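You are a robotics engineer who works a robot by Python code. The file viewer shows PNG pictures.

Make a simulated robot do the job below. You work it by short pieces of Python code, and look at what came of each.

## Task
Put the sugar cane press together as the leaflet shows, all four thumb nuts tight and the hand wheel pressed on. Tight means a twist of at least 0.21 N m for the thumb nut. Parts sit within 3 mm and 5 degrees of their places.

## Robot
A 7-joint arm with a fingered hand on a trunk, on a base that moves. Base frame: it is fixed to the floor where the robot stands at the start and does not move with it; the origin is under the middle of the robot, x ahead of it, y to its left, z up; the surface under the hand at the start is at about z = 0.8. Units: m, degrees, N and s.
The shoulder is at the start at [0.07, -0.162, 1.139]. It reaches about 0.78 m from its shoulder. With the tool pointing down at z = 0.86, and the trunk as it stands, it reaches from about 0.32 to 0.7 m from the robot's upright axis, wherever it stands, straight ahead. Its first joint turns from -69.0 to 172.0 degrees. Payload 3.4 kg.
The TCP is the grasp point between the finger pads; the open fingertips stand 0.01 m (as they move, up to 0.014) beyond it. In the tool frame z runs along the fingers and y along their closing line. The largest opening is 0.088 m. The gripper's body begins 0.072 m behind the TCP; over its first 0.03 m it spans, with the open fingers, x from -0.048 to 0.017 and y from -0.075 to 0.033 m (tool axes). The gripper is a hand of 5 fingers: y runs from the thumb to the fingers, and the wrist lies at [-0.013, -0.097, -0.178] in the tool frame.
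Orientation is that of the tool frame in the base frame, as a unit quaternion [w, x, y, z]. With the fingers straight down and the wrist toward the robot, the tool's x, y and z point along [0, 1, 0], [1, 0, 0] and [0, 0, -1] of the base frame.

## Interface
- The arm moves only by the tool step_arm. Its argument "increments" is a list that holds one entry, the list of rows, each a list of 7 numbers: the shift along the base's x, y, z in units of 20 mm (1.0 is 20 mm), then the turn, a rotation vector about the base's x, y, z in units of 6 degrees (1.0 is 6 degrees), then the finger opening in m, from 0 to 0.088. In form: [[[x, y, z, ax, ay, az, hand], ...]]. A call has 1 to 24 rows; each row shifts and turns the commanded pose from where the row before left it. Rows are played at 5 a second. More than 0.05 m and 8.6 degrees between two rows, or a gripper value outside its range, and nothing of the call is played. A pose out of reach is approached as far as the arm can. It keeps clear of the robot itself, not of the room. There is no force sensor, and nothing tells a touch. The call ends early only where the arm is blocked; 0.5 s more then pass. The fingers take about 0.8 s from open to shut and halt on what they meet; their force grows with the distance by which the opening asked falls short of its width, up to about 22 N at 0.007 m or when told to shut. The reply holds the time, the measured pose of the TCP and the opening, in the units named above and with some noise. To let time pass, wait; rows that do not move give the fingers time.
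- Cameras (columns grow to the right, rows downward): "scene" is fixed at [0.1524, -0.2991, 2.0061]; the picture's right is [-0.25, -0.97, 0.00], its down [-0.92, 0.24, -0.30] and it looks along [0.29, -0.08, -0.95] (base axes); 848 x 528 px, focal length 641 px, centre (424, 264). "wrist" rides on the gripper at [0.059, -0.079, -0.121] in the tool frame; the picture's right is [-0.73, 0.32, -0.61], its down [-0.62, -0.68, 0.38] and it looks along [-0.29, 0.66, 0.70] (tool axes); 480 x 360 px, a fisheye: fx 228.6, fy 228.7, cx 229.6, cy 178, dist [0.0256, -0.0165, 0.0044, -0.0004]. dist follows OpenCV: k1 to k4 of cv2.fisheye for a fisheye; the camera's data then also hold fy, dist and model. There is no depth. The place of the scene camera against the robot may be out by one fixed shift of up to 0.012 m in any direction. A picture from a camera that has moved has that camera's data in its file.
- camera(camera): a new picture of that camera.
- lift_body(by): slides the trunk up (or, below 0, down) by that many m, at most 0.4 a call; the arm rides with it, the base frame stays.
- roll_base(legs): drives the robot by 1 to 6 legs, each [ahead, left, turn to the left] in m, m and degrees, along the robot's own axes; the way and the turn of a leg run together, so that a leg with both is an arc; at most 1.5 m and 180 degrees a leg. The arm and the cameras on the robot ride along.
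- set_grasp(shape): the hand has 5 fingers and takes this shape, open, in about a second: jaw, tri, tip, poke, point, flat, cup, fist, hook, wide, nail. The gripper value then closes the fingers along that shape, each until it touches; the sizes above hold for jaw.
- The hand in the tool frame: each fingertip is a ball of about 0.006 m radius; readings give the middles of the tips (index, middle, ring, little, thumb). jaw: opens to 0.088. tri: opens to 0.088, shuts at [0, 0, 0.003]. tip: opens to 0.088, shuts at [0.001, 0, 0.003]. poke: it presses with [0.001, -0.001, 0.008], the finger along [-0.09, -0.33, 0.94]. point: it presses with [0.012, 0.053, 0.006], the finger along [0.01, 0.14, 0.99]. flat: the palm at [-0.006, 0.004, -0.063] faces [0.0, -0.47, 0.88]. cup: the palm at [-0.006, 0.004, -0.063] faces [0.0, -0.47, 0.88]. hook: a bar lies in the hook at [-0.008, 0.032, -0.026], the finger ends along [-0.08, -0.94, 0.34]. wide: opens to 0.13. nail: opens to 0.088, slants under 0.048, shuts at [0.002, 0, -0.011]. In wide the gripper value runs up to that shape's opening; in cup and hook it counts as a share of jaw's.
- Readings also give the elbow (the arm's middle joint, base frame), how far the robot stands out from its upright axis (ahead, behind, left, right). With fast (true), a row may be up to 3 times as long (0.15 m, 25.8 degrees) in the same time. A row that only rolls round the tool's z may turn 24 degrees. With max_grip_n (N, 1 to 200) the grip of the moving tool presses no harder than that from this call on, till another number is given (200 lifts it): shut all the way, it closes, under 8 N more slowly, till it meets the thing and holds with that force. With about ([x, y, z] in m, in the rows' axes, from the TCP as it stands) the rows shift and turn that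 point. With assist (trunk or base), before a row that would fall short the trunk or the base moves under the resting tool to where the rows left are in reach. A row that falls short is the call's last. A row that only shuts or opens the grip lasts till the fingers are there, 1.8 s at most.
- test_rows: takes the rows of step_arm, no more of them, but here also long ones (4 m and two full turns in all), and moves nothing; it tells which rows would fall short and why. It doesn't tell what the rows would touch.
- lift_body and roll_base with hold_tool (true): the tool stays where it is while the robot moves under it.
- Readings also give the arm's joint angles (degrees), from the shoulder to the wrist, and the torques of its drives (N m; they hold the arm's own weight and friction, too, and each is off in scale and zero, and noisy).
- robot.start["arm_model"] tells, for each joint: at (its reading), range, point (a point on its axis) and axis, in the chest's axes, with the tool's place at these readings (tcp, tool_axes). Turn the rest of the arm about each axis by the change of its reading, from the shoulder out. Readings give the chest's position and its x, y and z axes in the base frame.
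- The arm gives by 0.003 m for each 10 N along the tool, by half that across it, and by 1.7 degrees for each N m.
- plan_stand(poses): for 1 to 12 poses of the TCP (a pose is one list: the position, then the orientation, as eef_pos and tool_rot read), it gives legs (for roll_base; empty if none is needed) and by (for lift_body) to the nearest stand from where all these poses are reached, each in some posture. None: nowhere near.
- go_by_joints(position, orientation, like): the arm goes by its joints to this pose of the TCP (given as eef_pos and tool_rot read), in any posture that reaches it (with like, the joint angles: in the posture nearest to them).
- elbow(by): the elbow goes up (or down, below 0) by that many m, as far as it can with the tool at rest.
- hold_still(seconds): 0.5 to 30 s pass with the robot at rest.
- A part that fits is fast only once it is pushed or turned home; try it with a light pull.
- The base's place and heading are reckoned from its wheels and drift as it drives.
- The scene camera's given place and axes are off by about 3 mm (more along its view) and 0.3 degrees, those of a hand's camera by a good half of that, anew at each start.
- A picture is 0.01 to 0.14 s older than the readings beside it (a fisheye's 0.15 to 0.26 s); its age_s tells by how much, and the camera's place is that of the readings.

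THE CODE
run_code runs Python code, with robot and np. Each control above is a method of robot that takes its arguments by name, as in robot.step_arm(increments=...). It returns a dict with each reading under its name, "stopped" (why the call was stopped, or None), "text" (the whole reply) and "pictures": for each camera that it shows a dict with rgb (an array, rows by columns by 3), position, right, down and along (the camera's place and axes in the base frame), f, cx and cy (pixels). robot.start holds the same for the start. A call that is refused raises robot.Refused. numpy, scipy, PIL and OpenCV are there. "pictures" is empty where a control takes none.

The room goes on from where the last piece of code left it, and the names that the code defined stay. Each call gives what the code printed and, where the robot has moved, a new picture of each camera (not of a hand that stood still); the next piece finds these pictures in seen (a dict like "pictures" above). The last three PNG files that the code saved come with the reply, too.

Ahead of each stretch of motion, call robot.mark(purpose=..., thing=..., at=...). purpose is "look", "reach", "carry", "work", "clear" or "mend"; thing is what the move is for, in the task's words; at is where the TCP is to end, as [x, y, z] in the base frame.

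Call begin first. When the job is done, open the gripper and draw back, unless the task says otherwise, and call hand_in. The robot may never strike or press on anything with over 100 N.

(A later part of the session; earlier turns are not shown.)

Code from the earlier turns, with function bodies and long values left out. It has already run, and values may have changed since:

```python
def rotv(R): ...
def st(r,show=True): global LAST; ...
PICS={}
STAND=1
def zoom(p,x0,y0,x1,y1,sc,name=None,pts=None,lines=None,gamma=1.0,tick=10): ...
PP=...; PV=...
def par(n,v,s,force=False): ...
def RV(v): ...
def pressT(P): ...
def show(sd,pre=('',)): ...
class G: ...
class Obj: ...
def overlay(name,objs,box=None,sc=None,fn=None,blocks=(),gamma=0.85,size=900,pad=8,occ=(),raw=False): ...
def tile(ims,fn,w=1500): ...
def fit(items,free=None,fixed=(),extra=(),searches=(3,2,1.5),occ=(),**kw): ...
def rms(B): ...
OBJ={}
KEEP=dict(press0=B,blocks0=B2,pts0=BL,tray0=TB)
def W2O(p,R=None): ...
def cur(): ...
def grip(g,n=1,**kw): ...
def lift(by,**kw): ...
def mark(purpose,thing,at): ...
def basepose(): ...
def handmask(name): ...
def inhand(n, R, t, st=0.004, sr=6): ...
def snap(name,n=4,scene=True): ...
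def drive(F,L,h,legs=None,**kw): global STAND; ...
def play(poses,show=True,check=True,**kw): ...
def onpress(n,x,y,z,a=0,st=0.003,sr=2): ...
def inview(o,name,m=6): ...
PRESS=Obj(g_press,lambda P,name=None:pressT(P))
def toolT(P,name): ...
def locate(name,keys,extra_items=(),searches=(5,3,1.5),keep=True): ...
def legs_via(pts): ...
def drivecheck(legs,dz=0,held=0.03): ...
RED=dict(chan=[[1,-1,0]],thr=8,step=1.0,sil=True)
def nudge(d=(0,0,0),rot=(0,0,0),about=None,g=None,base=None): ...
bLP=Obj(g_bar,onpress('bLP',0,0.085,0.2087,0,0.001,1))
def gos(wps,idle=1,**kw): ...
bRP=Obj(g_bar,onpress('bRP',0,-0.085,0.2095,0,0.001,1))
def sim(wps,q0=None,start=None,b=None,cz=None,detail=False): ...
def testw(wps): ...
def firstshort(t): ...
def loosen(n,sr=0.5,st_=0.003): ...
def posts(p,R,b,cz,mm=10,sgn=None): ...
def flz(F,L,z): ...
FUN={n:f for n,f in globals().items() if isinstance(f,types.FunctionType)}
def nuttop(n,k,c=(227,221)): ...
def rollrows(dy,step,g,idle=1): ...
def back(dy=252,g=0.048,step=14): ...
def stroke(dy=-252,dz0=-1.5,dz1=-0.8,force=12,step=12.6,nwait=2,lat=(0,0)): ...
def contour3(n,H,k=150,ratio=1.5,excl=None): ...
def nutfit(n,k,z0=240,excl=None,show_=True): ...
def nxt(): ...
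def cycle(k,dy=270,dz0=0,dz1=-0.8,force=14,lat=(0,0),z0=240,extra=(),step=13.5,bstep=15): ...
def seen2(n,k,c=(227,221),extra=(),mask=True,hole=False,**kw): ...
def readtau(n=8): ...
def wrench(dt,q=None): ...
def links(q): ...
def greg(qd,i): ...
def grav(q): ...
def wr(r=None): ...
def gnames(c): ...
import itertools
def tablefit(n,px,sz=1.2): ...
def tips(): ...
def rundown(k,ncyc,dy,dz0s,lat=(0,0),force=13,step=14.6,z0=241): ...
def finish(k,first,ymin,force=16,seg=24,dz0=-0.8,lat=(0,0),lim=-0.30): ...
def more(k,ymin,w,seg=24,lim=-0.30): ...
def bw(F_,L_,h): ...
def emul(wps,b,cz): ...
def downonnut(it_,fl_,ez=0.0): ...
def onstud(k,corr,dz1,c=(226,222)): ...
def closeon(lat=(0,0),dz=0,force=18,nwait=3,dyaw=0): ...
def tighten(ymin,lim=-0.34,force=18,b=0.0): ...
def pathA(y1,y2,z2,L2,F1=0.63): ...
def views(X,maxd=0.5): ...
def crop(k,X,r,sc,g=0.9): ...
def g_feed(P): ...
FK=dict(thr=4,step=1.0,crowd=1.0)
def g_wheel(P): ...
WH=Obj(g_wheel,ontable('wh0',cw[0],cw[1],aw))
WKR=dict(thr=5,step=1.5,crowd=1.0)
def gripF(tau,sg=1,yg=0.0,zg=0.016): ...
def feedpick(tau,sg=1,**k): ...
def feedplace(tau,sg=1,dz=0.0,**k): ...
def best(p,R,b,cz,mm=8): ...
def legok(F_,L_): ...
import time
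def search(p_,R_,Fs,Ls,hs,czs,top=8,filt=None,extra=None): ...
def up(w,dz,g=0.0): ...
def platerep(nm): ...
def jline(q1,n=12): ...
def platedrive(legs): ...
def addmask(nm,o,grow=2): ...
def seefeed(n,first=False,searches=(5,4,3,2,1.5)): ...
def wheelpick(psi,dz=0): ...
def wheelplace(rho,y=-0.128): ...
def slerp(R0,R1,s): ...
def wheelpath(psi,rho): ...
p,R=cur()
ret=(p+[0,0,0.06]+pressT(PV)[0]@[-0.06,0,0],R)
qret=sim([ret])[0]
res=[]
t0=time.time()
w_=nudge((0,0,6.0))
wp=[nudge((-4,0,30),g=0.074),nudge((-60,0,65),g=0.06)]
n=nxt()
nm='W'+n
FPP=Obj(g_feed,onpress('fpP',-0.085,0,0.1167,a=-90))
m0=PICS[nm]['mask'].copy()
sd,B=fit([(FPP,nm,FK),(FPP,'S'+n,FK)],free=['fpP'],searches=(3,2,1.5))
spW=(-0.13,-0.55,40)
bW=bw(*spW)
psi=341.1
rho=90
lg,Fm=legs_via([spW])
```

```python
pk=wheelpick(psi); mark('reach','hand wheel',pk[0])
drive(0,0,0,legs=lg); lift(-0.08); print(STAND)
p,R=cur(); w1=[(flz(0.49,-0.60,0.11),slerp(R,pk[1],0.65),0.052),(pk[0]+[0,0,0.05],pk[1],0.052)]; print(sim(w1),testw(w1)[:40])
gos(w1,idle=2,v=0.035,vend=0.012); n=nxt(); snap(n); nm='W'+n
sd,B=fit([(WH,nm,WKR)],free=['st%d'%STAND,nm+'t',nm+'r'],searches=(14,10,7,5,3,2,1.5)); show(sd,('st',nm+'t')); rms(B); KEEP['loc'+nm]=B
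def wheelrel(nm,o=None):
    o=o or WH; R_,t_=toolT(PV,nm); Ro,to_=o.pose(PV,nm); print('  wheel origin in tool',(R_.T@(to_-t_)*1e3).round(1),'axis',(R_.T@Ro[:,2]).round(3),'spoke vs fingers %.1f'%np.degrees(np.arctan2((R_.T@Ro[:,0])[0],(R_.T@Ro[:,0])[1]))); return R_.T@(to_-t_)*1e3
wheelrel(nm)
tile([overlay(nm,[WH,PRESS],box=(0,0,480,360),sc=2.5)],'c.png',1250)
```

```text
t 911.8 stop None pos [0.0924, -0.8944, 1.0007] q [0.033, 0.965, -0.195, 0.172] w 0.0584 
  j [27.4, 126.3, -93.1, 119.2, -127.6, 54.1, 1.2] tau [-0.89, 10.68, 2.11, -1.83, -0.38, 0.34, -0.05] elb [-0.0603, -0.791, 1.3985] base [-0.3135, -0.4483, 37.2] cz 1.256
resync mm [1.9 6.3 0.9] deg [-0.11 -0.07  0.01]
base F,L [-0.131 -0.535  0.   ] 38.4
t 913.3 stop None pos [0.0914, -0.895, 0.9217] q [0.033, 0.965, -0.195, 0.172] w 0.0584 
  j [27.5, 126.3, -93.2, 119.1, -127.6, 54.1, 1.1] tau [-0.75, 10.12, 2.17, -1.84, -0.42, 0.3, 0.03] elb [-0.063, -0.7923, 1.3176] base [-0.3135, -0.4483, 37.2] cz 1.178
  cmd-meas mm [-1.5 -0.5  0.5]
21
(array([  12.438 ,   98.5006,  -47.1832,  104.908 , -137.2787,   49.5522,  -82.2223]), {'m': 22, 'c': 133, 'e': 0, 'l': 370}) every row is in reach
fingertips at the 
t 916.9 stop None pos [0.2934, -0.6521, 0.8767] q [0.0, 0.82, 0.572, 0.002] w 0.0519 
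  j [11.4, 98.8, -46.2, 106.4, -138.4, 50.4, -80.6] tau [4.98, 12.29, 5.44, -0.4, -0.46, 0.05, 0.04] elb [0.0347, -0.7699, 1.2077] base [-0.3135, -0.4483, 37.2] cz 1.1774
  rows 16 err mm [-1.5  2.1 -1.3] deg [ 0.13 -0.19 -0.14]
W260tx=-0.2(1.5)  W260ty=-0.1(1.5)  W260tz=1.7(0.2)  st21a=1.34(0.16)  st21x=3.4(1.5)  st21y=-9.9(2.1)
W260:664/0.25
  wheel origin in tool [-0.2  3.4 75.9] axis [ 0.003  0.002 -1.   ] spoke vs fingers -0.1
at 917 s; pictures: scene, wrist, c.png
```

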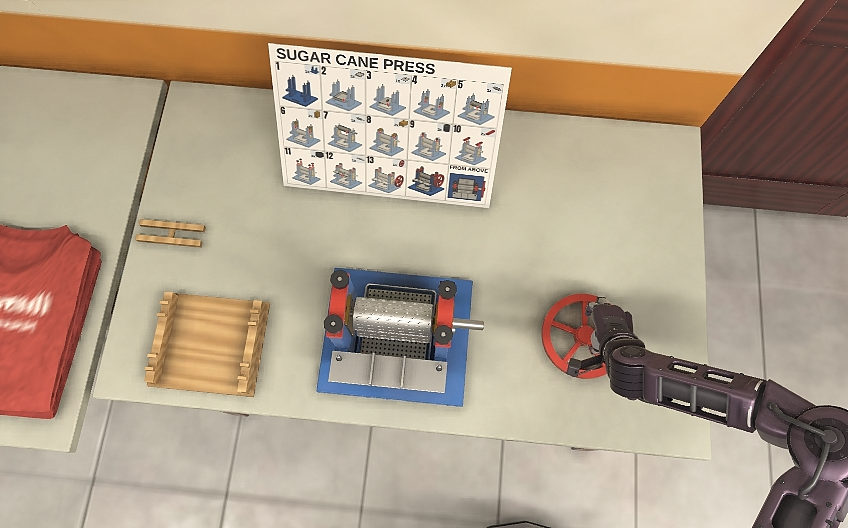

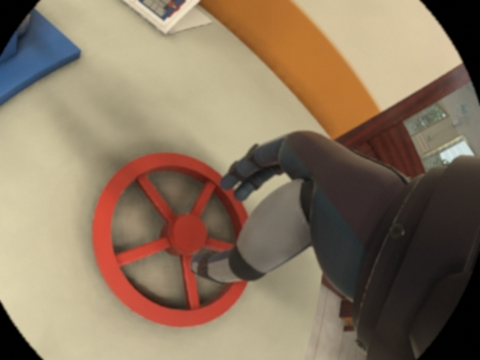

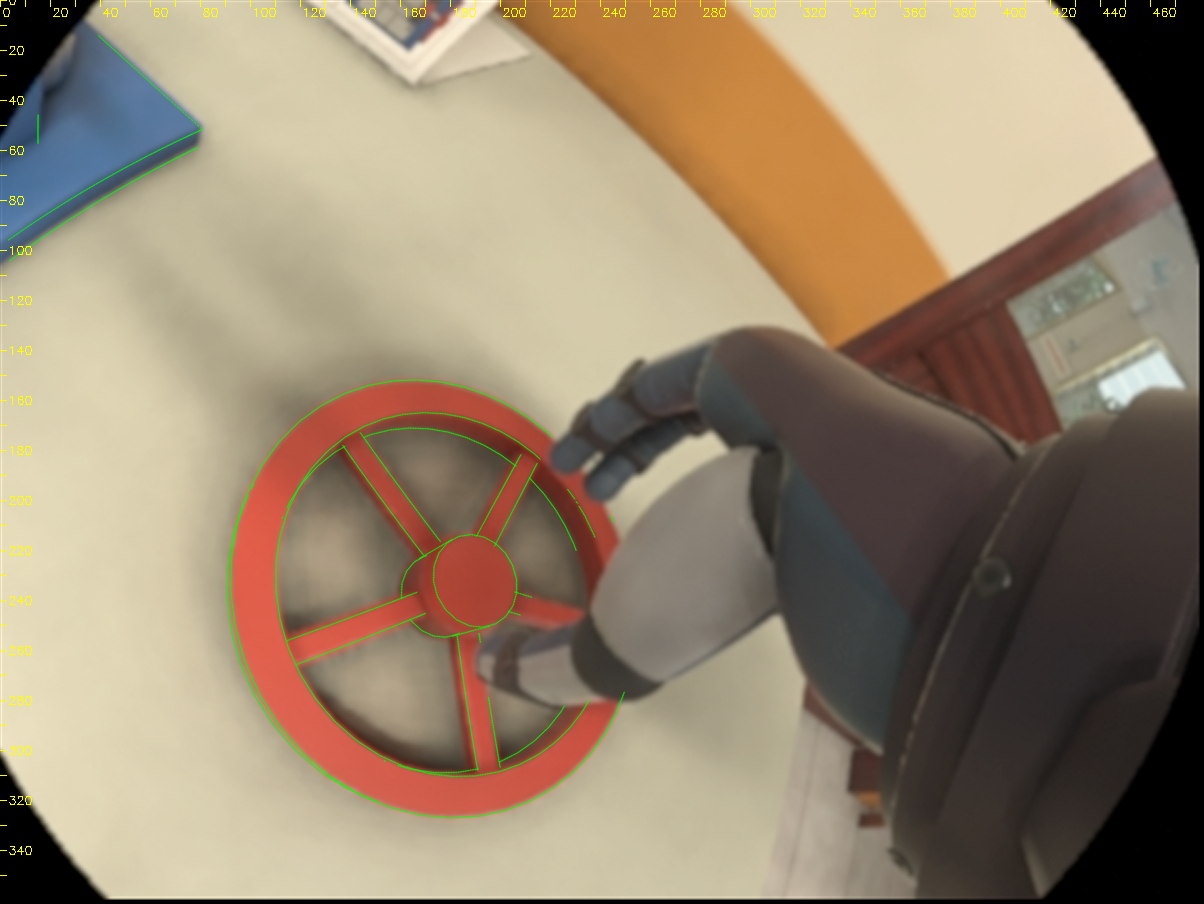

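```python
par('wh_s1',0.018,0.002,True); par('wh_s0',0.010,0.002,True)
def g_wheel(P):
    g=G(); z0,z1=P['wh_z0'],P['wh_z1']
    for r in (P['wh_R'],P['wh_r']): g.circ((0,0,z1),2,r,48); g.circ((0,0,z0),2,r,48)
    n=36; rm=(P['wh_R']+P['wh_r'])/2; hw=(P['wh_R']-P['wh_r'])/2
    for i in range(n*2):
        a=np.pi*i/n; g.cyls.append((np.array([rm*np.cos(a),rm*np.sin(a),z0]),np.array([rm*np.cos(a),rm*np.sin(a),z1]),hw))
    g.cyl((0,0,0),2,0,P['wh_hh'],P['wh_hr'])
    for i in range(5):
        e=np.array([np.cos(np.radians(72*i)),np.sin(np.radians(72*i)),0]); f=np.array([-e[1],e[0],0]); a=e*(P['wh_hr']+0.001); b=e*(P['wh_r']-0.001); zc=np.array([0,0,(P['wh_s0']+P['wh_s1'])/2])
        g.cyls.append((a+zc,b+zc,P['wh_sr']*1.1))
        for s in(1,-1):
            for z in(P['wh_s0'],P['wh_s1']): g.seg(a+s*f*P['wh_sr']+[0,0,z],b+s*f*P['wh_sr']+[0,0,z])
    return g
FUN['g_wheel']=g_wheel; WH.geom=g_wheel
its=[(WH,'S195',WKR),(WH,'W87',WKR),(WH,'W140',WKR),(WH,'W232',WKR),(WH,'W220',WKR),(WH,'W260',WKR)]
sd,B=fit(its,free=['wh_','W87t','W87r','W140t','W140r','W232t','W220t','W260t','W260r'],searches=(2,1.5,1.2)); show(sd,('wh','W260')); rms(B); rel=wheelrel('W260')
tile([overlay('W260',[WH],box=(130,170,240,290),sc=7),zoom(PICS['W260'],130,170,240,290,7,tick=0,gamma=0.8),overlay('W140',[WH],pad=8,size=620)],'c.png',1600)
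```

```text
W260rx=0.04(0.07)  W260ry=0.03(0.07)  W260rz=0.06(0.07)  W260tx=-0.1(0.3)  W260ty=-0.1(0.3)  W260tz=1.6(0.4)  wh_R=79.9(0.1)  wh_hh=29.0(0.3)  wh_hr=16.1(0.1)  wh_r=65.9(0.1)  wh_s0=10.7(0.4)  wh_s1=17.7(0.3)  wh_sr=4.2(0.1)  wh_z0=7.2(0.3)  wh_z1=21.3(0.3)
S195:473/0.18 W87:450/0.28 W140:507/0.17 W232:311/0.29 W220:222/0.36 W260:682/0.22
  wheel origin in tool [-0.1  3.3 75.8] axis [ 0.003  0.002 -1.   ] spoke vs fingers -0.1
at 917 s; pictures: c.png
```

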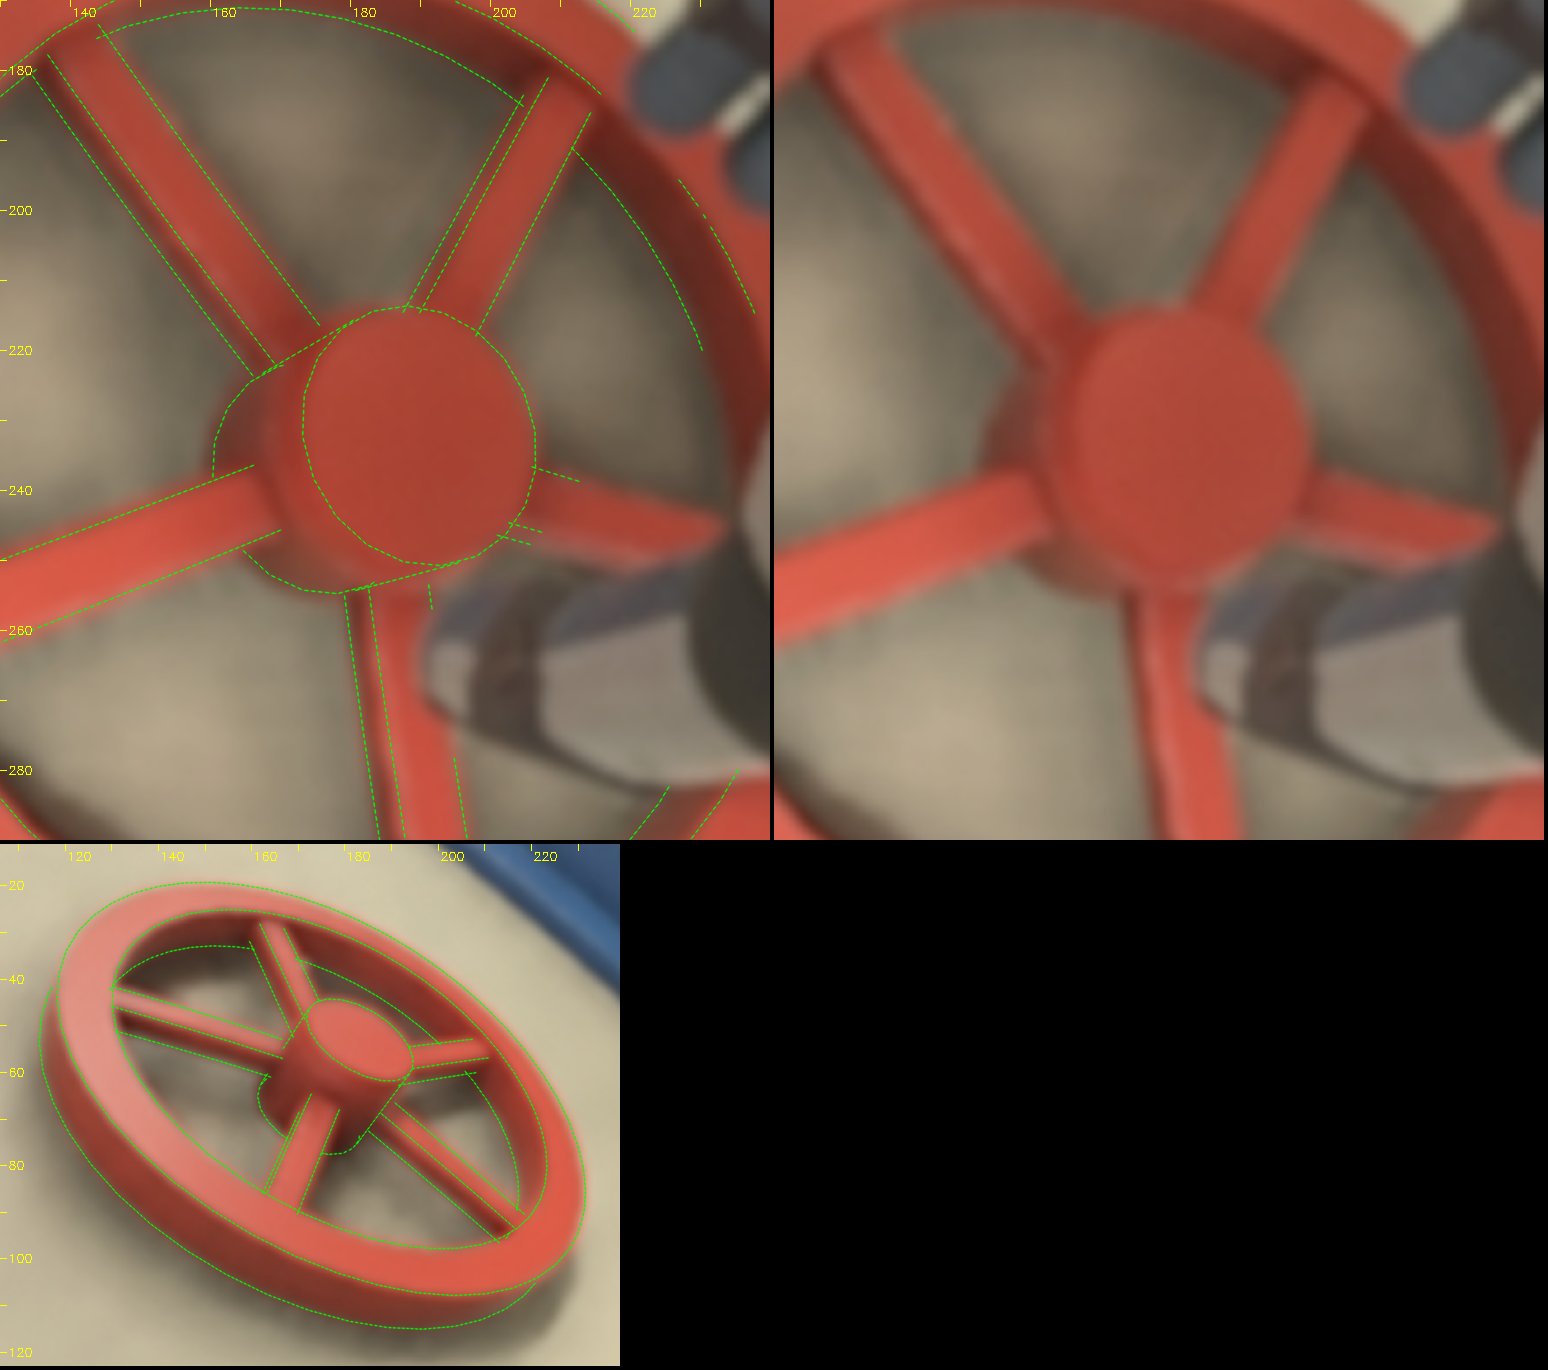

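```python
p,R=cur(); d=R@(rel-[-0.3,-0.3,27.0])*1e-3; mark('reach','hand wheel',p+d)
gos([(p+[d[0],d[1],d[2]*0.5],R,0.05),(p+d,R,0.048)],idle=2,v=0.016,v0=0.01,vend=0.004,blend=0.008); wr(); n=nxt(); snap(n); nm='W'+n; loosen(n,0.12,0.003); PV[nm+'tz']=0.0016
sd,B=fit([(WH,nm,WKR)],free=[nm+'t',nm+'r'],searches=(4,3,2,1.5)); show(sd,(nm+'t',)); rms(B); rel=wheelrel(nm); print(tips())
tile([overlay(nm,[WH],pad=10,size=900)],'c.png',1000)
```

```text
t 918.2 stop None pos [0.2973, -0.6547, 0.8285] q [0.0, 0.82, 0.572, 0.002] w 0.0479 
  j [9.7, 91.6, -47.4, 100.7, -144.6, 49.0, -79.2] tau [4.25, 11.93, 4.73, -0.22, -0.49, 0.01, 0.01] elb [0.0456, -0.7678, 1.171] base [-0.3135, -0.4483, 37.2] cz 1.1774
  rows 6 err mm [-1.1  0.6 -0.7] deg [ 0.13 -0.19 -0.14]
   F [ 0.4 -0.3 -0.6] Mz 0.03 +- 0.08 res [-0.32  0.32 -0.16  0.16 -0.04 -0.02  0.02]
W261tx=-0.2(0.2)  W261ty=-0.0(0.2)  W261tz=2.9(0.2)
W261:788/0.20
  wheel origin in tool [ 0.4 -0.4 29.5] axis [ 0.004  0.001 -1.   ] spoke vs fingers -0.1
[[7.1, 30.5, 3.1], [-6.4, 30.0, 3.4], [-0.5, -29.8, 1.8]]
at 918 s; pictures: scene, wrist, c.png
```

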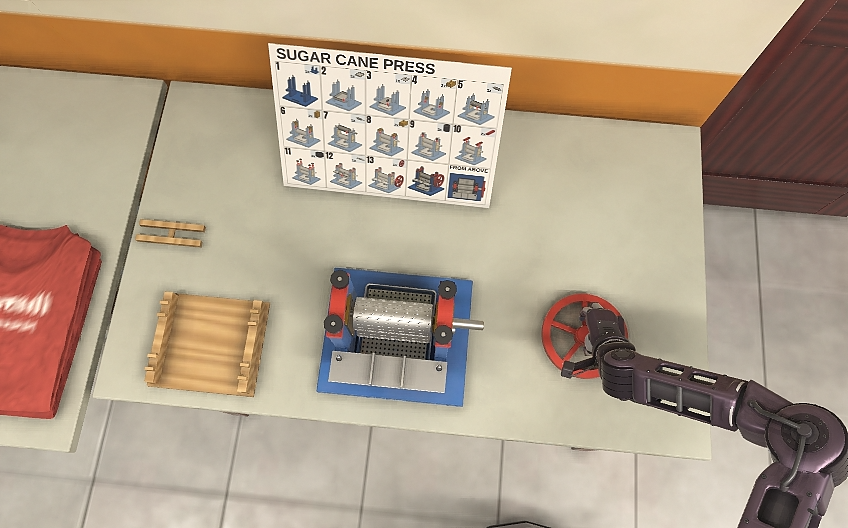

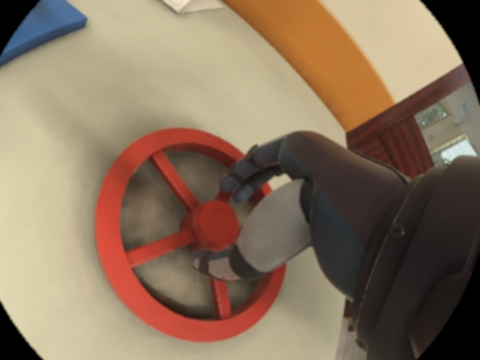

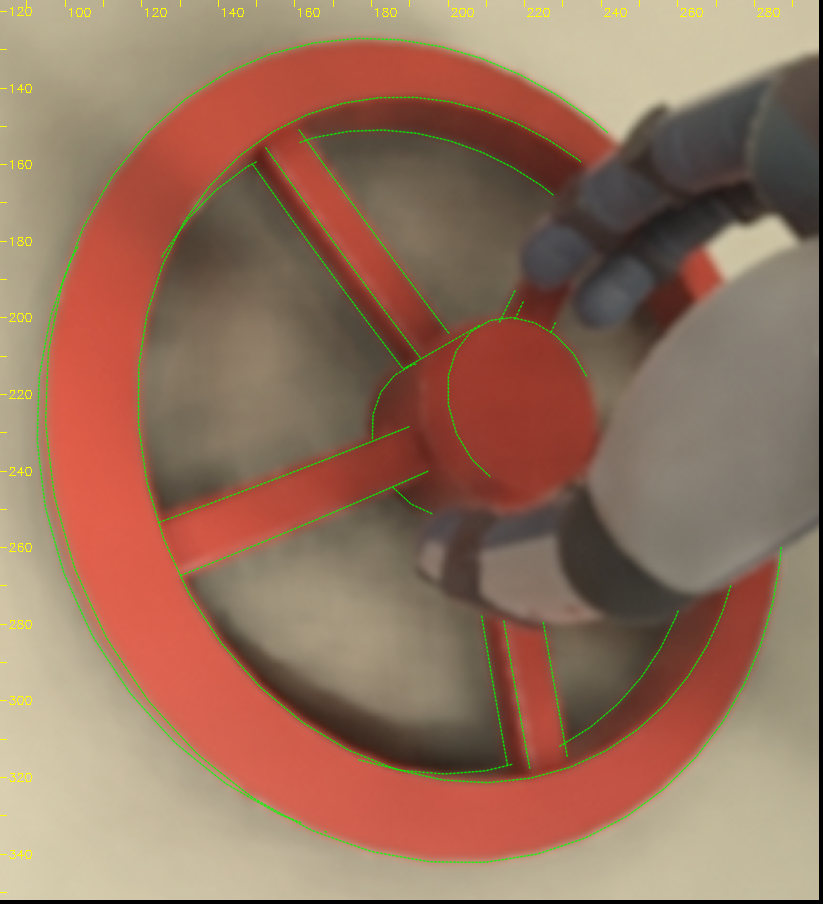

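```python
p,R=cur(); d=R@np.array([0.4,0,3.6])*1e-3
gos([(p+d,R,0.048)],idle=1,v=0.003,v0=0.003,vend=0.002); w=wr(); print(tips())
grip(0.0,n=5,max_grip_n=17); wr(); print(tips())
n=nxt(); snap(n); nm='W'+n; loosen(n,0.12,0.003); PV[nm+'tz']=0.0025
sd,B=fit([(WH,nm,WKR)],free=[nm+'t',nm+'r'],searches=(4,3,2,1.5)); show(sd,(nm+'t',)); rms(B); rel=wheelrel(nm)
tile([overlay(nm,[WH],pad=10,size=900)],'c.png',1000)
```

```text
t 918.9 stop None pos [0.2984, -0.6544, 0.8263] q [0.001, 0.82, 0.572, 0.002] w 0.0476 
  j [9.7, 91.0, -47.4, 99.9, -144.9, 48.9, -79.5] tau [3.34, 11.14, 4.07, -0.7, -0.34, -0.01, 0.02] elb [0.0444, -0.7669, 1.1675] base [-0.3135, -0.4483, 37.2] cz 1.1775
  rows 3 err mm [-0.1  0.5  0.7] deg [ 0.04 -0.25 -0.14]
   F [ 1.3 -1.4 -4.3] Mz 0.00 +- 0.08 res [-0.48  0.48 -0.05 -0.04  0.   -0.04  0.01]
[[7.1, 30.5, 3.1], [-6.4, 30.0, 3.4], [-0.5, -29.8, 1.8]]
t 920.8 stop None pos [0.2995, -0.6539, 0.829] q [0.001, 0.82, 0.573, 0.002] w 0.0265 
  j [9.8, 91.0, -47.3, 99.9, -144.8, 48.9, -79.6] tau [3.19, 10.37, 3.26, -0.26, 0.22, 0.02, -0.1] elb [0.0444, -0.7669, 1.1675] base [-0.3135, -0.4483, 37.2] cz 1.1775
  rows 5 err mm [1.  1.  3.4] deg [ 0.04 -0.25 -0.05]
   F [-1.6  1.  -3.8] Mz 0.03 +- 0.08 res [ 0.27  0.39  0.04 -0.55  0.11 -0.06 -0.03]
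[[7.9, 18.0, 3.6], [-7.6, 16.5, 3.6], [2.2, -22.7, 2.1]]
W262tx=-0.4(0.2)  W262ty=-1.0(0.2)  W262tz=1.4(0.2)
W262:812/0.18
  wheel origin in tool [-0.2 -2.  27.1] axis [ 0.004  0.003 -1.   ] spoke vs fingers -0.2
at 921 s; pictures: scene, wrist, c.png
```

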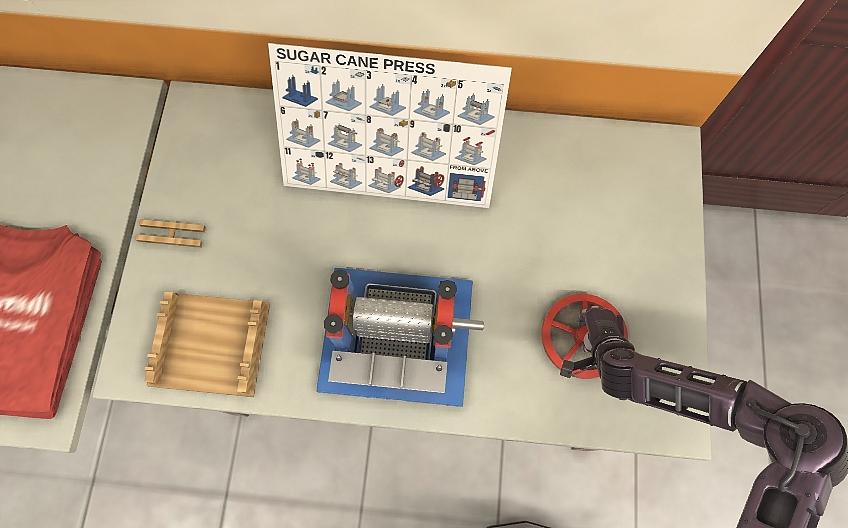

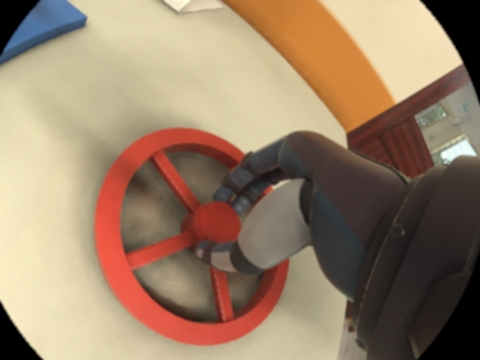

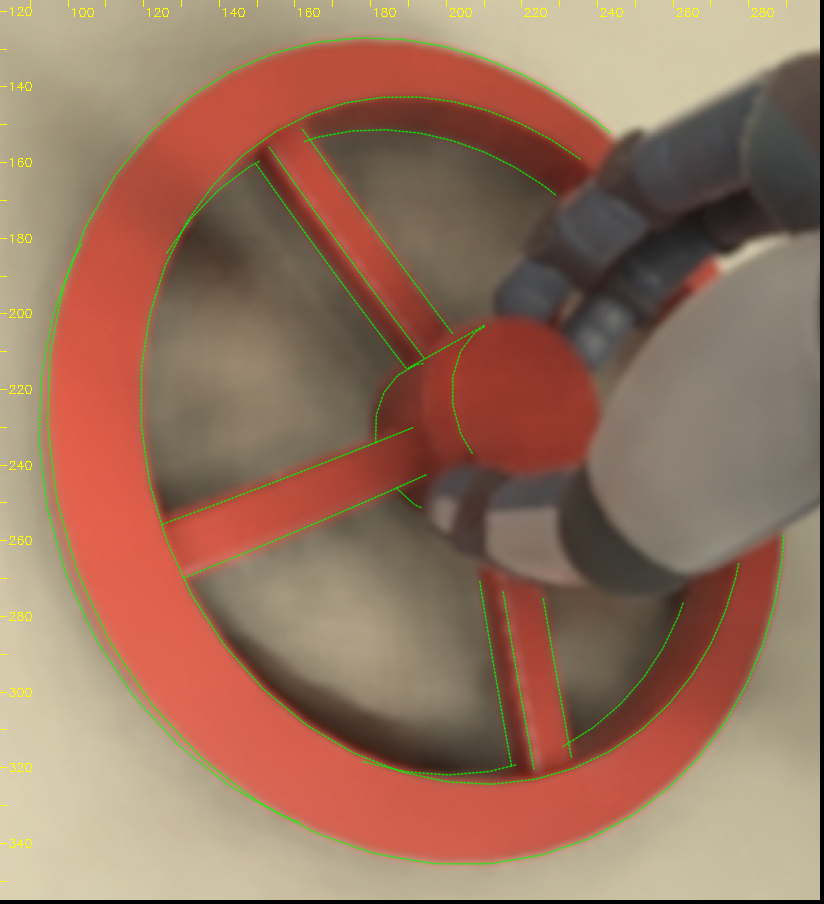

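```python
R_,t_=toolT(PV,'W262'); Ro,to_=WH.pose(PV); WHH=Obj(g_wheel,inhand('whH',R_.T@Ro,R_.T@(to_-t_)))
def seewheel(n,searches=(5,3,2,1.5)):
    nm='W'+n; handmask(nm)
    for k in ('tx','ty','tz','rx','ry','rz'): PP['whH_'+k]=(PV['whH_'+k],0.003 if k[0]=='t' else 3.0)
    sd,B=fit([(WHH,nm,WKR)],free=['whH'],searches=searches); rms(B); return wheelrel(nm,WHH)
FUN['seewheel']=seewheel; FUN['wheelrel']=wheelrel
p,R=cur(); mark('carry','hand wheel',wheelplace(rho)[0])
gos([(p+[0,0,0.03],R,0.0)],idle=2,v=0.009,v0=0.003,vend=0.007); wr(); print(tips()); n=nxt(); snap(n); seewheel(n)
tile([overlay('W'+n,[WHH],pad=10,size=900)],'c.png',1000)
```

```text
t 922.5 stop None pos [0.2989, -0.6545, 0.8554] q [0.0, 0.82, 0.572, 0.002] w 0.0 
  j [10.5, 95.4, -46.4, 103.1, -140.7, 49.6, -80.8] tau [4.36, 11.79, 4.86, -0.52, -0.45, -0.01, 0.01] elb [0.0421, -0.7685, 1.19] base [-0.3135, -0.4483, 37.2] cz 1.1774
  rows 6 err mm [ 0.4  0.4 -0.2] deg [ 0.13 -0.19 -0.14]
   F [ 0.5 -0.3 -0.6] Mz 0.02 +- 0.08 res [-0.14  0.24 -0.1   0.04 -0.01 -0.02  0.01]
[[7.6, 3.4, 3.8], [-6.8, 1.9, 2.6], [-0.1, -6.2, 2.5]]
W263:312/0.60
  wheel origin in tool [-1.  -2.6 31.4] axis [ 0.009 -0.075 -0.997] spoke vs fingers 0.9
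at 923 s; pictures: scene, wrist, c.png
```

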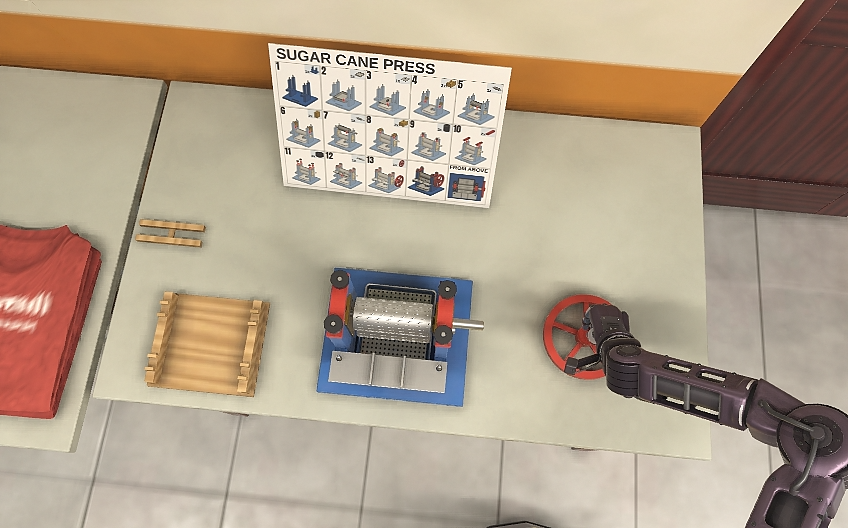

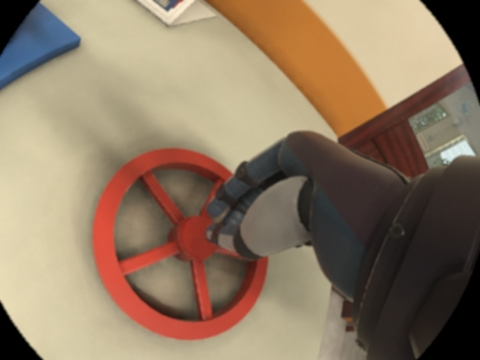

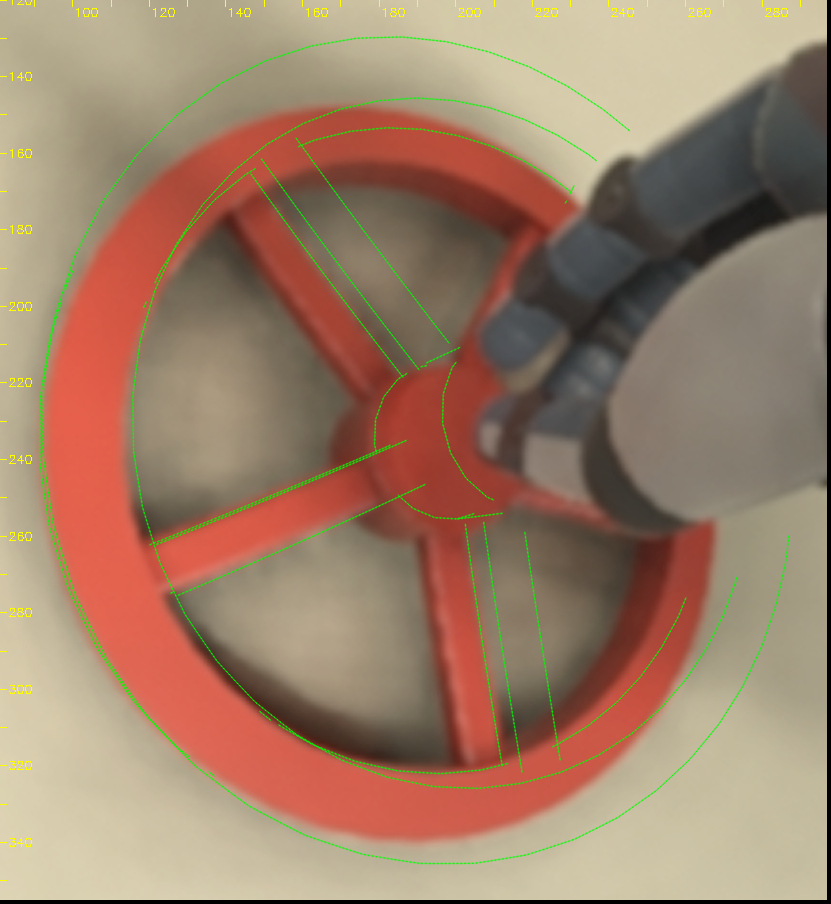

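```python
n=nxt(); snap(n); print(n, PV['tab'])
from PIL import Image
a=PICS['W'+n]; print(a.keys())
Image.fromarray(np.asarray(a['rgb']).astype(np.uint8)).resize((1200,900),Image.LANCZOS).save('c.png')
b=PICS['S'+n]; Image.fromarray(np.asarray(b['rgb']).astype(np.uint8)).resize((1272,792),Image.LANCZOS).save('d.png')
import inspect
```

```text
264 0.8016732951485951
dict_keys(['position', 'right', 'down', 'along', 'f', 'cx', 'cy', 'fy', 'dist', 'model', 'age_s', 'rgb', 'stand', 'read', 'mask'])
at 923 s; pictures: c.png, d.png
```

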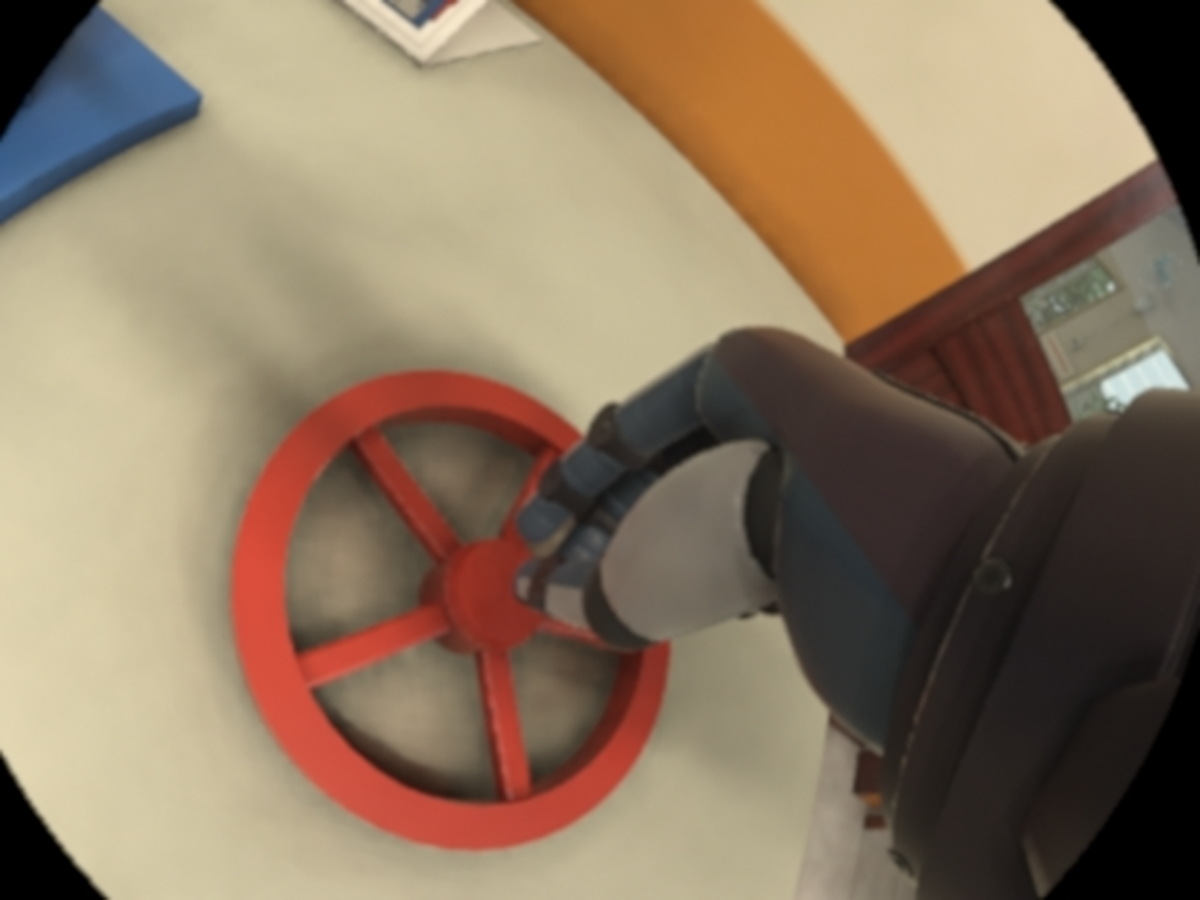

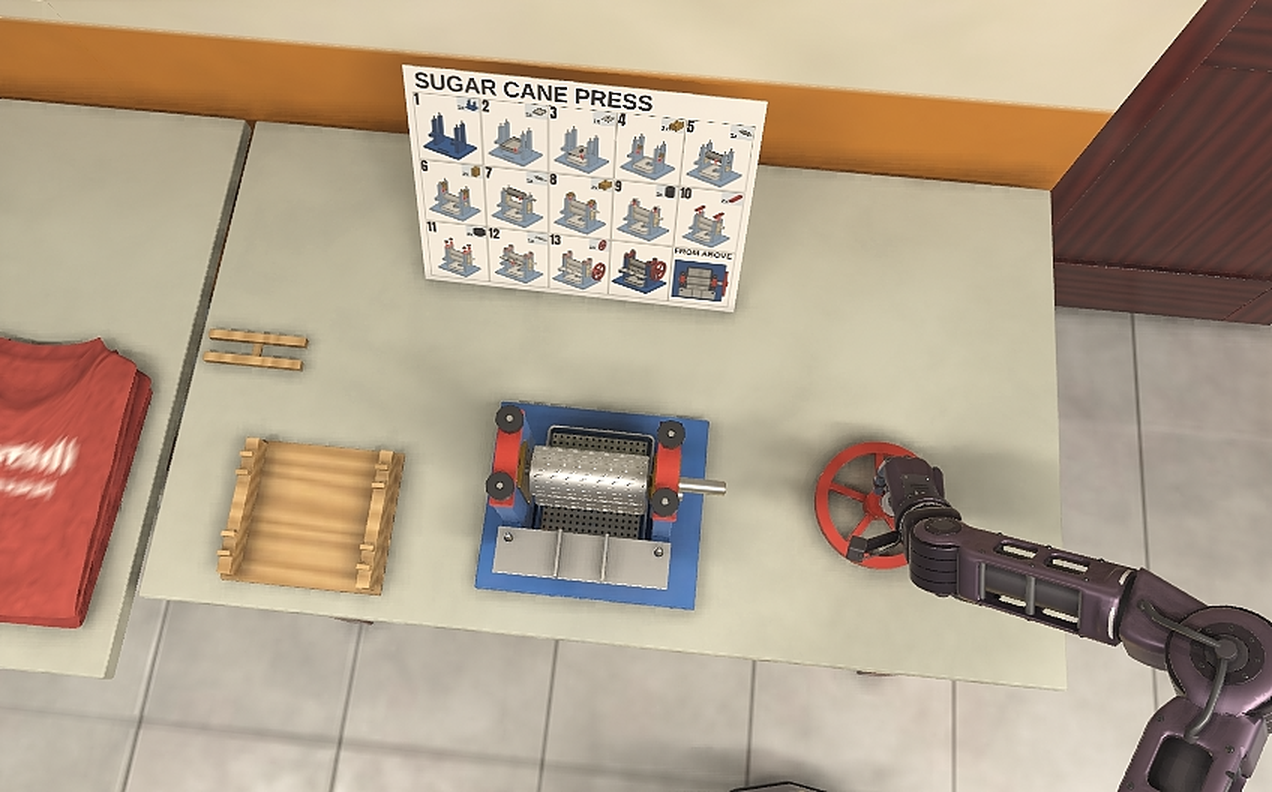

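```python
old=(PV['wh0_x'],PV['wh0_y'],PV['wh0_a'])
PP['wh0_x']=(old[0],0.01);PP['wh0_y']=(old[1],0.01);PP['wh0_a']=(old[2],10)
for k in ('259','260','261','262','263','264'):
    if 'W'+k in PICS:
        r=PICS['W'+k]['read']; print(k,r.get('time'),np.round(r['eef_pos'],4),r.get('gripper_width',None),(np.array(r['fingertips'])*1e3).round(1).tolist(), np.round(wr(r),2))
print(list(PICS['W264']['read'].keys()))
ims=[Image.fromarray(np.asarray(PICS['W'+k]['rgb']).astype(np.uint8)).crop((140,160,300,300)).resize((640,560),Image.LANCZOS) for k in('261','262','263','264')]
W=Image.new('RGB',(1280,1120))
for i,im in enumerate(ims): W.paste(im,((i%2)*640,(i//2)*560))
W.save('c.png')
```

```text
F [ 0.1 -0.  -0.8] Mz -0.02 +- 0.10 res [-0.59  0.15  0.26 -0.32  0.06 -0.03 -0.02]
259 None [ 0.2571 -0.2594  1.001 ] 0.0584 [[7.5, 34.8, 2.8], [-7.5, 35.3, 3.2], [-21.4, -6.0, -46.4], [-30.1, -7.0, -52.1], [0.0, -35.8, 1.9]] [ 0.05 -0.01 -0.81  0.03  0.01 -0.02]
   F [-0.6  0.9  2.5] Mz -0.03 +- 0.08 res [ 0.02  0.1  -0.09  0.06 -0.01 -0.01  0.  ]
260 None [ 0.2934 -0.6521  0.8767] 0.0519 [[7.7, 31.6, 2.5], [-7.1, 32.1, 2.8], [-21.4, -6.0, -46.4], [-30.1, -7.0, -52.1], [0.4, -33.7, 1.9]] [-0.59  0.85  2.49 -0.   -0.01 -0.03]
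   F [ 0.4 -0.3 -0.6] Mz 0.03 +- 0.08 res [-0.32  0.32 -0.16  0.16 -0.04 -0.02  0.02]
261 None [ 0.2973 -0.6547  0.8285] 0.0479 [[7.1, 30.5, 3.1], [-6.4, 30.0, 3.4], [-21.4, -6.0, -46.4], [-31.2, -7.5, -51.1], [-0.5, -29.8, 1.8]] [ 0.38 -0.32 -0.59 -0.   -0.02  0.03]
   F [-1.6  1.  -3.8] Mz 0.03 +- 0.08 res [ 0.27  0.39  0.04 -0.55  0.11 -0.06 -0.03]
262 None [ 0.2995 -0.6539  0.829 ] 0.0265 [[7.9, 18.0, 3.6], [-7.6, 16.5, 3.6], [-21.8, -6.2, -49.6], [-29.7, -7.3, -54.1], [2.2, -22.7, 2.1]] [-1.63  1.04 -3.82  0.06  0.01  0.03]
   F [ 0.5 -0.3 -0.6] Mz 0.02 +- 0.08 res [-0.14  0.24 -0.1   0.04 -0.01 -0.02  0.01]
263 None [ 0.2989 -0.6545  0.8554] 0.0 [[7.6, 3.4, 3.8], [-6.8, 1.9, 2.6], [-20.9, -5.8, -46.9], [-30.5, -6.7, -51.5], [-0.1, -6.2, 2.5]] [ 0.45 -0.28 -0.61  0.   -0.01  0.02]
   F [ 0.5 -0.3 -0.6] Mz 0.02 +- 0.08 res [-0.14  0.24 -0.1   0.04 -0.01 -0.02  0.01]
264 None [ 0.2989 -0.6545  0.8554] 0.0 [[7.6, 3.4, 3.8], [-6.8, 1.9, 2.6], [-20.9, -5.8, -46.9], [-30.5, -6.7, -51.5], [-0.1, -6.2, 2.5]] [ 0.45 -0.28 -0.61  0.   -0.01  0.02]
['stopped', 'time_s', 'eef_pos', 'tool_rot', 'gripper_width', 'shape', 'fingertips', 'joint angles', 'joint torques', 'elbow', "joints allow a turn about the tool's z of", 'trunk travel left (down, up)', 'robot x, y, heading', 'stands out', 'chest position', 'chest axes']
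at 923 s; pictures: c.png
```

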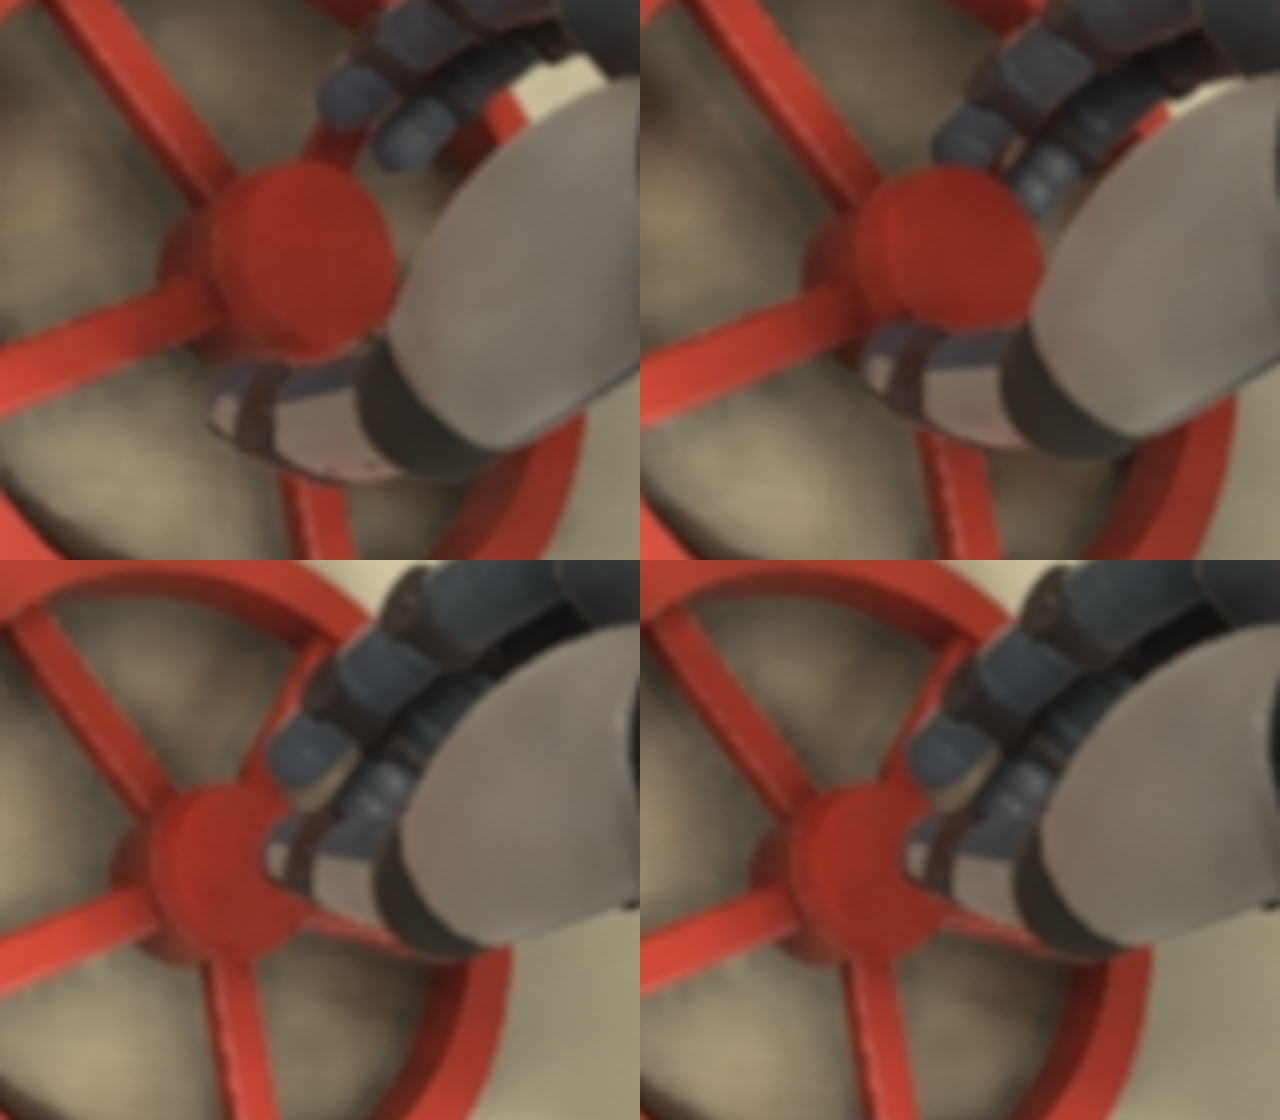

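```python
import io,contextlib
def wq(r):
    with contextlib.redirect_stdout(io.StringIO()): return wr(r)
out=[]
for k in PICS:
    if k[0]=='W' and 'read' in PICS[k] and PICS[k]['read'] is not None:
        r=PICS[k]['read']
        try: w=wq(r); out.append('%s:%s w%.0f z%.3f Fz%.1f'%(k[1:],r.get('shape','')[:3],r['gripper_width']*1e3,r['eef_pos'][2],w[2]))
        except Exception as e: pass
print(' | '.join(out[:130]))
loosen('264')
sd,B=fit([(WH,'W264',WKR),(WH,'S264',WKR)],free=['wh0_x','wh0_y','wh0_a'],searches=(8,6,4,3,2,1.5)); rms(B); print(old,(PV['wh0_x'],PV['wh0_y'],PV['wh0_a']))
overlay('W264',[WH],fn='c.png')
```

```text
0:jaw w88 z1.118 Fz-1.0 | 1:jaw w88 z1.119 Fz-0.3 | 2:jaw w24 z0.868 Fz0.6 | 3:jaw w19 z0.822 Fz0.2 | 4:jaw w0 z0.863 Fz3.5 | 5:jaw w0 z1.093 Fz1.0 | 6:jaw w0 z0.854 Fz3.1 | 7:jaw w0 z0.835 Fz-14.8 | 8:jaw w47 z1.068 Fz-1.5 | 9:jaw w47 z1.069 Fz-1.4 | 10:jaw w46 z0.995 Fz-0.9 | 11:jaw w46 z0.878 Fz-0.9 | 12:jaw w44 z0.828 Fz-0.4 | 13:jaw w21 z0.869 Fz0.7 | 14:jaw w21 z1.098 Fz-0.0 | 15:jaw w20 z0.879 Fz1.3 | 16:jaw w21 z0.848 Fz-2.2 | 17:jaw w47 z0.870 Fz-1.5 | 18:jaw w46 z0.815 Fz-0.7 | 19:jaw w22 z1.014 Fz0.4 | 20:tri w82 z1.015 Fz0.1 | 21:tri w47 z0.866 Fz-2.3 | 22:tri w46 z0.815 Fz0.4 | 23:tri w24 z0.815 Fz1.6 | 24:tri w24 z0.846 Fz3.2 | 25:tri w24 z1.062 Fz2.6 | 26:tri w24 z1.032 Fz3.1 | 27:tri w24 z1.024 Fz3.8 | 28:tri w25 z1.015 Fz-3.8 | 29:tri w24 z1.014 Fz3.0 | 30:tri w24 z1.003 Fz0.6 | 31:tri w38 z1.003 Fz-1.4 | 32:tri w45 z1.075 Fz-0.9 | 33:tri w46 z0.865 Fz-1.1 | 34:tri w46 z0.815 Fz2.3 | 35:tri w24 z0.845 Fz3.6 | 36:tri w22 z1.033 Fz1.1 | 37:tri w24 z1.018 Fz1.8 | 38:tri w24 z1.004 Fz-0.2 | 39:tri w38 z1.005 Fz-0.9 | 40:jaw w79 z0.903 Fz-0.5 | 41:jaw w77 z0.839 Fz1.0 | 42:jaw w44 z0.869 Fz-0.8 | 43:jaw w74 z0.838 Fz-3.3 | 44:jaw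 w40 z0.863 Fz10.1 | 45:jaw w38 z1.075 Fz12.7 | 46:jaw w38 z0.913 Fz14.4 | 47:jaw w38 z0.900 Fz9.6 | 48:jaw w75 z0.898 Fz0.7 | 49:tri w47 z0.902 Fz-0.3 | 50:tri w46 z0.848 Fz-1.2 | 51:tri w21 z0.879 Fz5.5 | 52:tri w21 z1.068 Fz6.6 | 53:tri w21 z1.062 Fz5.0 | 54:tri w21 z1.057 Fz3.3 | 55:tri w20 z1.051 Fz3.2 | 56:tri w20 z0.995 Fz5.0 | 57:tri w38 z0.996 Fz-0.1 | 58:tri w44 z1.091 Fz-1.1 | 59:tri w44 z1.091 Fz0.8 | 60:tri w44 z0.921 Fz-0.8 | 61:tri w44 z0.847 Fz0.7 | 62:tri w22 z0.886 Fz4.6 | 63:tri w21 z1.063 Fz6.7 | 64:tri w20 z1.055 Fz3.4 | 65:tri w20 z1.044 Fz6.4 | 66:tri w20 z0.991 Fz5.6 | 67:tri w38 z0.991 Fz-0.4 | 68:tri w60 z1.093 Fz-0.8 | 69:jaw w81 z1.093 Fz-0.8 | 70:jaw w81 z0.929 Fz0.1 | 71:jaw w79 z0.838 Fz-1.0 | 72:jaw w46 z0.866 Fz9.7 | 73:jaw w71 z0.837 Fz-1.3 | 74:jaw w38 z0.867 Fz12.3 | 75:jaw w38 z0.867 Fz12.3 | 76:jaw w38 z1.059 Fz13.0 | 77:jaw w38 z0.967 Fz14.8 | 78:jaw w38 z0.955 Fz11.4 | 79:jaw w74 z1.076 Fz1.4 | 80:tri w45 z0.887 Fz0.0 | 81:tri w45 z0.818 Fz-0.9 | 82:tri w20 z0.862 Fz2.9 | 83:tri w20 z1.034 Fz1.0 | 84:tri w20 z1.021 Fz0.3 | 85:tri w20 z1.004 Fz0.6 | 86:tri w38 z1.003 Fz-0.4 | 87:tri w45 z1.075 Fz-0.1 | 88:tri w45 z0.890 Fz-0.0 | 89:tri w45 z0.819 Fz-2.0 | 90:tri w20 z0.872 Fz0.4 | 91:tri w19 z1.038 Fz2.4 | 92:tri w20 z1.027 Fz1.7 | 93:tri w19 z1.018 Fz2.6 | 94:tri w18 z1.006 Fz1.4 | 95:tri w39 z1.003 Fz0.4 | 96:tri w42 z1.086 Fz-0.6 | 97:tri w40 z0.873 Fz-2.1 | 98:tri w39 z0.819 Fz-0.6 | 99:tri w13 z0.926 Fz2.3 | 100:tri w11 z1.026 Fz-0.7 | 101:tri w11 z1.019 Fz-2.9 | 102:tri w11 z1.019 Fz-2.9 | 103:tri w14 z1.018 Fz-1.6 | 104:tri w16 z1.018 Fz-3.4 | 105:tri w16 z1.010 Fz-6.5 | 106:tri w14 z1.007 Fz-1.2 | 107:tri w33 z1.003 Fz-0.3 | 108:tri w36 z0.870 Fz0.3 | 109:tri w33 z0.820 Fz0.2 | 110:tri w12 z0.820 Fz-1.4 | 111:tri w11 z1.020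 Fz0.7 | 112:tri w11 z1.029 Fz-0.9 | 113:tri w11 z1.018 Fz-0.3 | 114:tri w11 z1.009 Fz-4.0 | 115:tri w32 z1.005 Fz-0.2 | 116:tri w38 z0.856 Fz0.0 | 117:tri w36 z0.810 Fz-0.3 | 118:tri w21 z0.810 Fz0.4 | 119:tri w12 z0.849 Fz2.5 | 120:tri w12 z0.849 Fz2.5 | 121:tri w40 z0.818 Fz0.1 | 122:tri w36 z0.810 Fz0.3 | 123:tri w16 z0.810 Fz0.5 | 124:tri w16 z0.861 Fz2.1 | 125:tri w16 z1.056 Fz1.2 | 126:tri w16 z1.051 Fz0.7 | 127:tri w16 z1.051 Fz0.7 | 128:tri w17 z1.050 Fz1.1 | 129:tri w18 z1.050 Fz1.5
W264:703/1.26 S264:408/0.44
(np.float64(0.3048609377263066), np.float64(-0.6502328081096154), np.float64(-18.917489237018245)) (np.float64(0.30235978824541865), np.float64(-0.6524705307386348), np.float64(-19.3630334145996))
at 923 s; pictures: c.png
```

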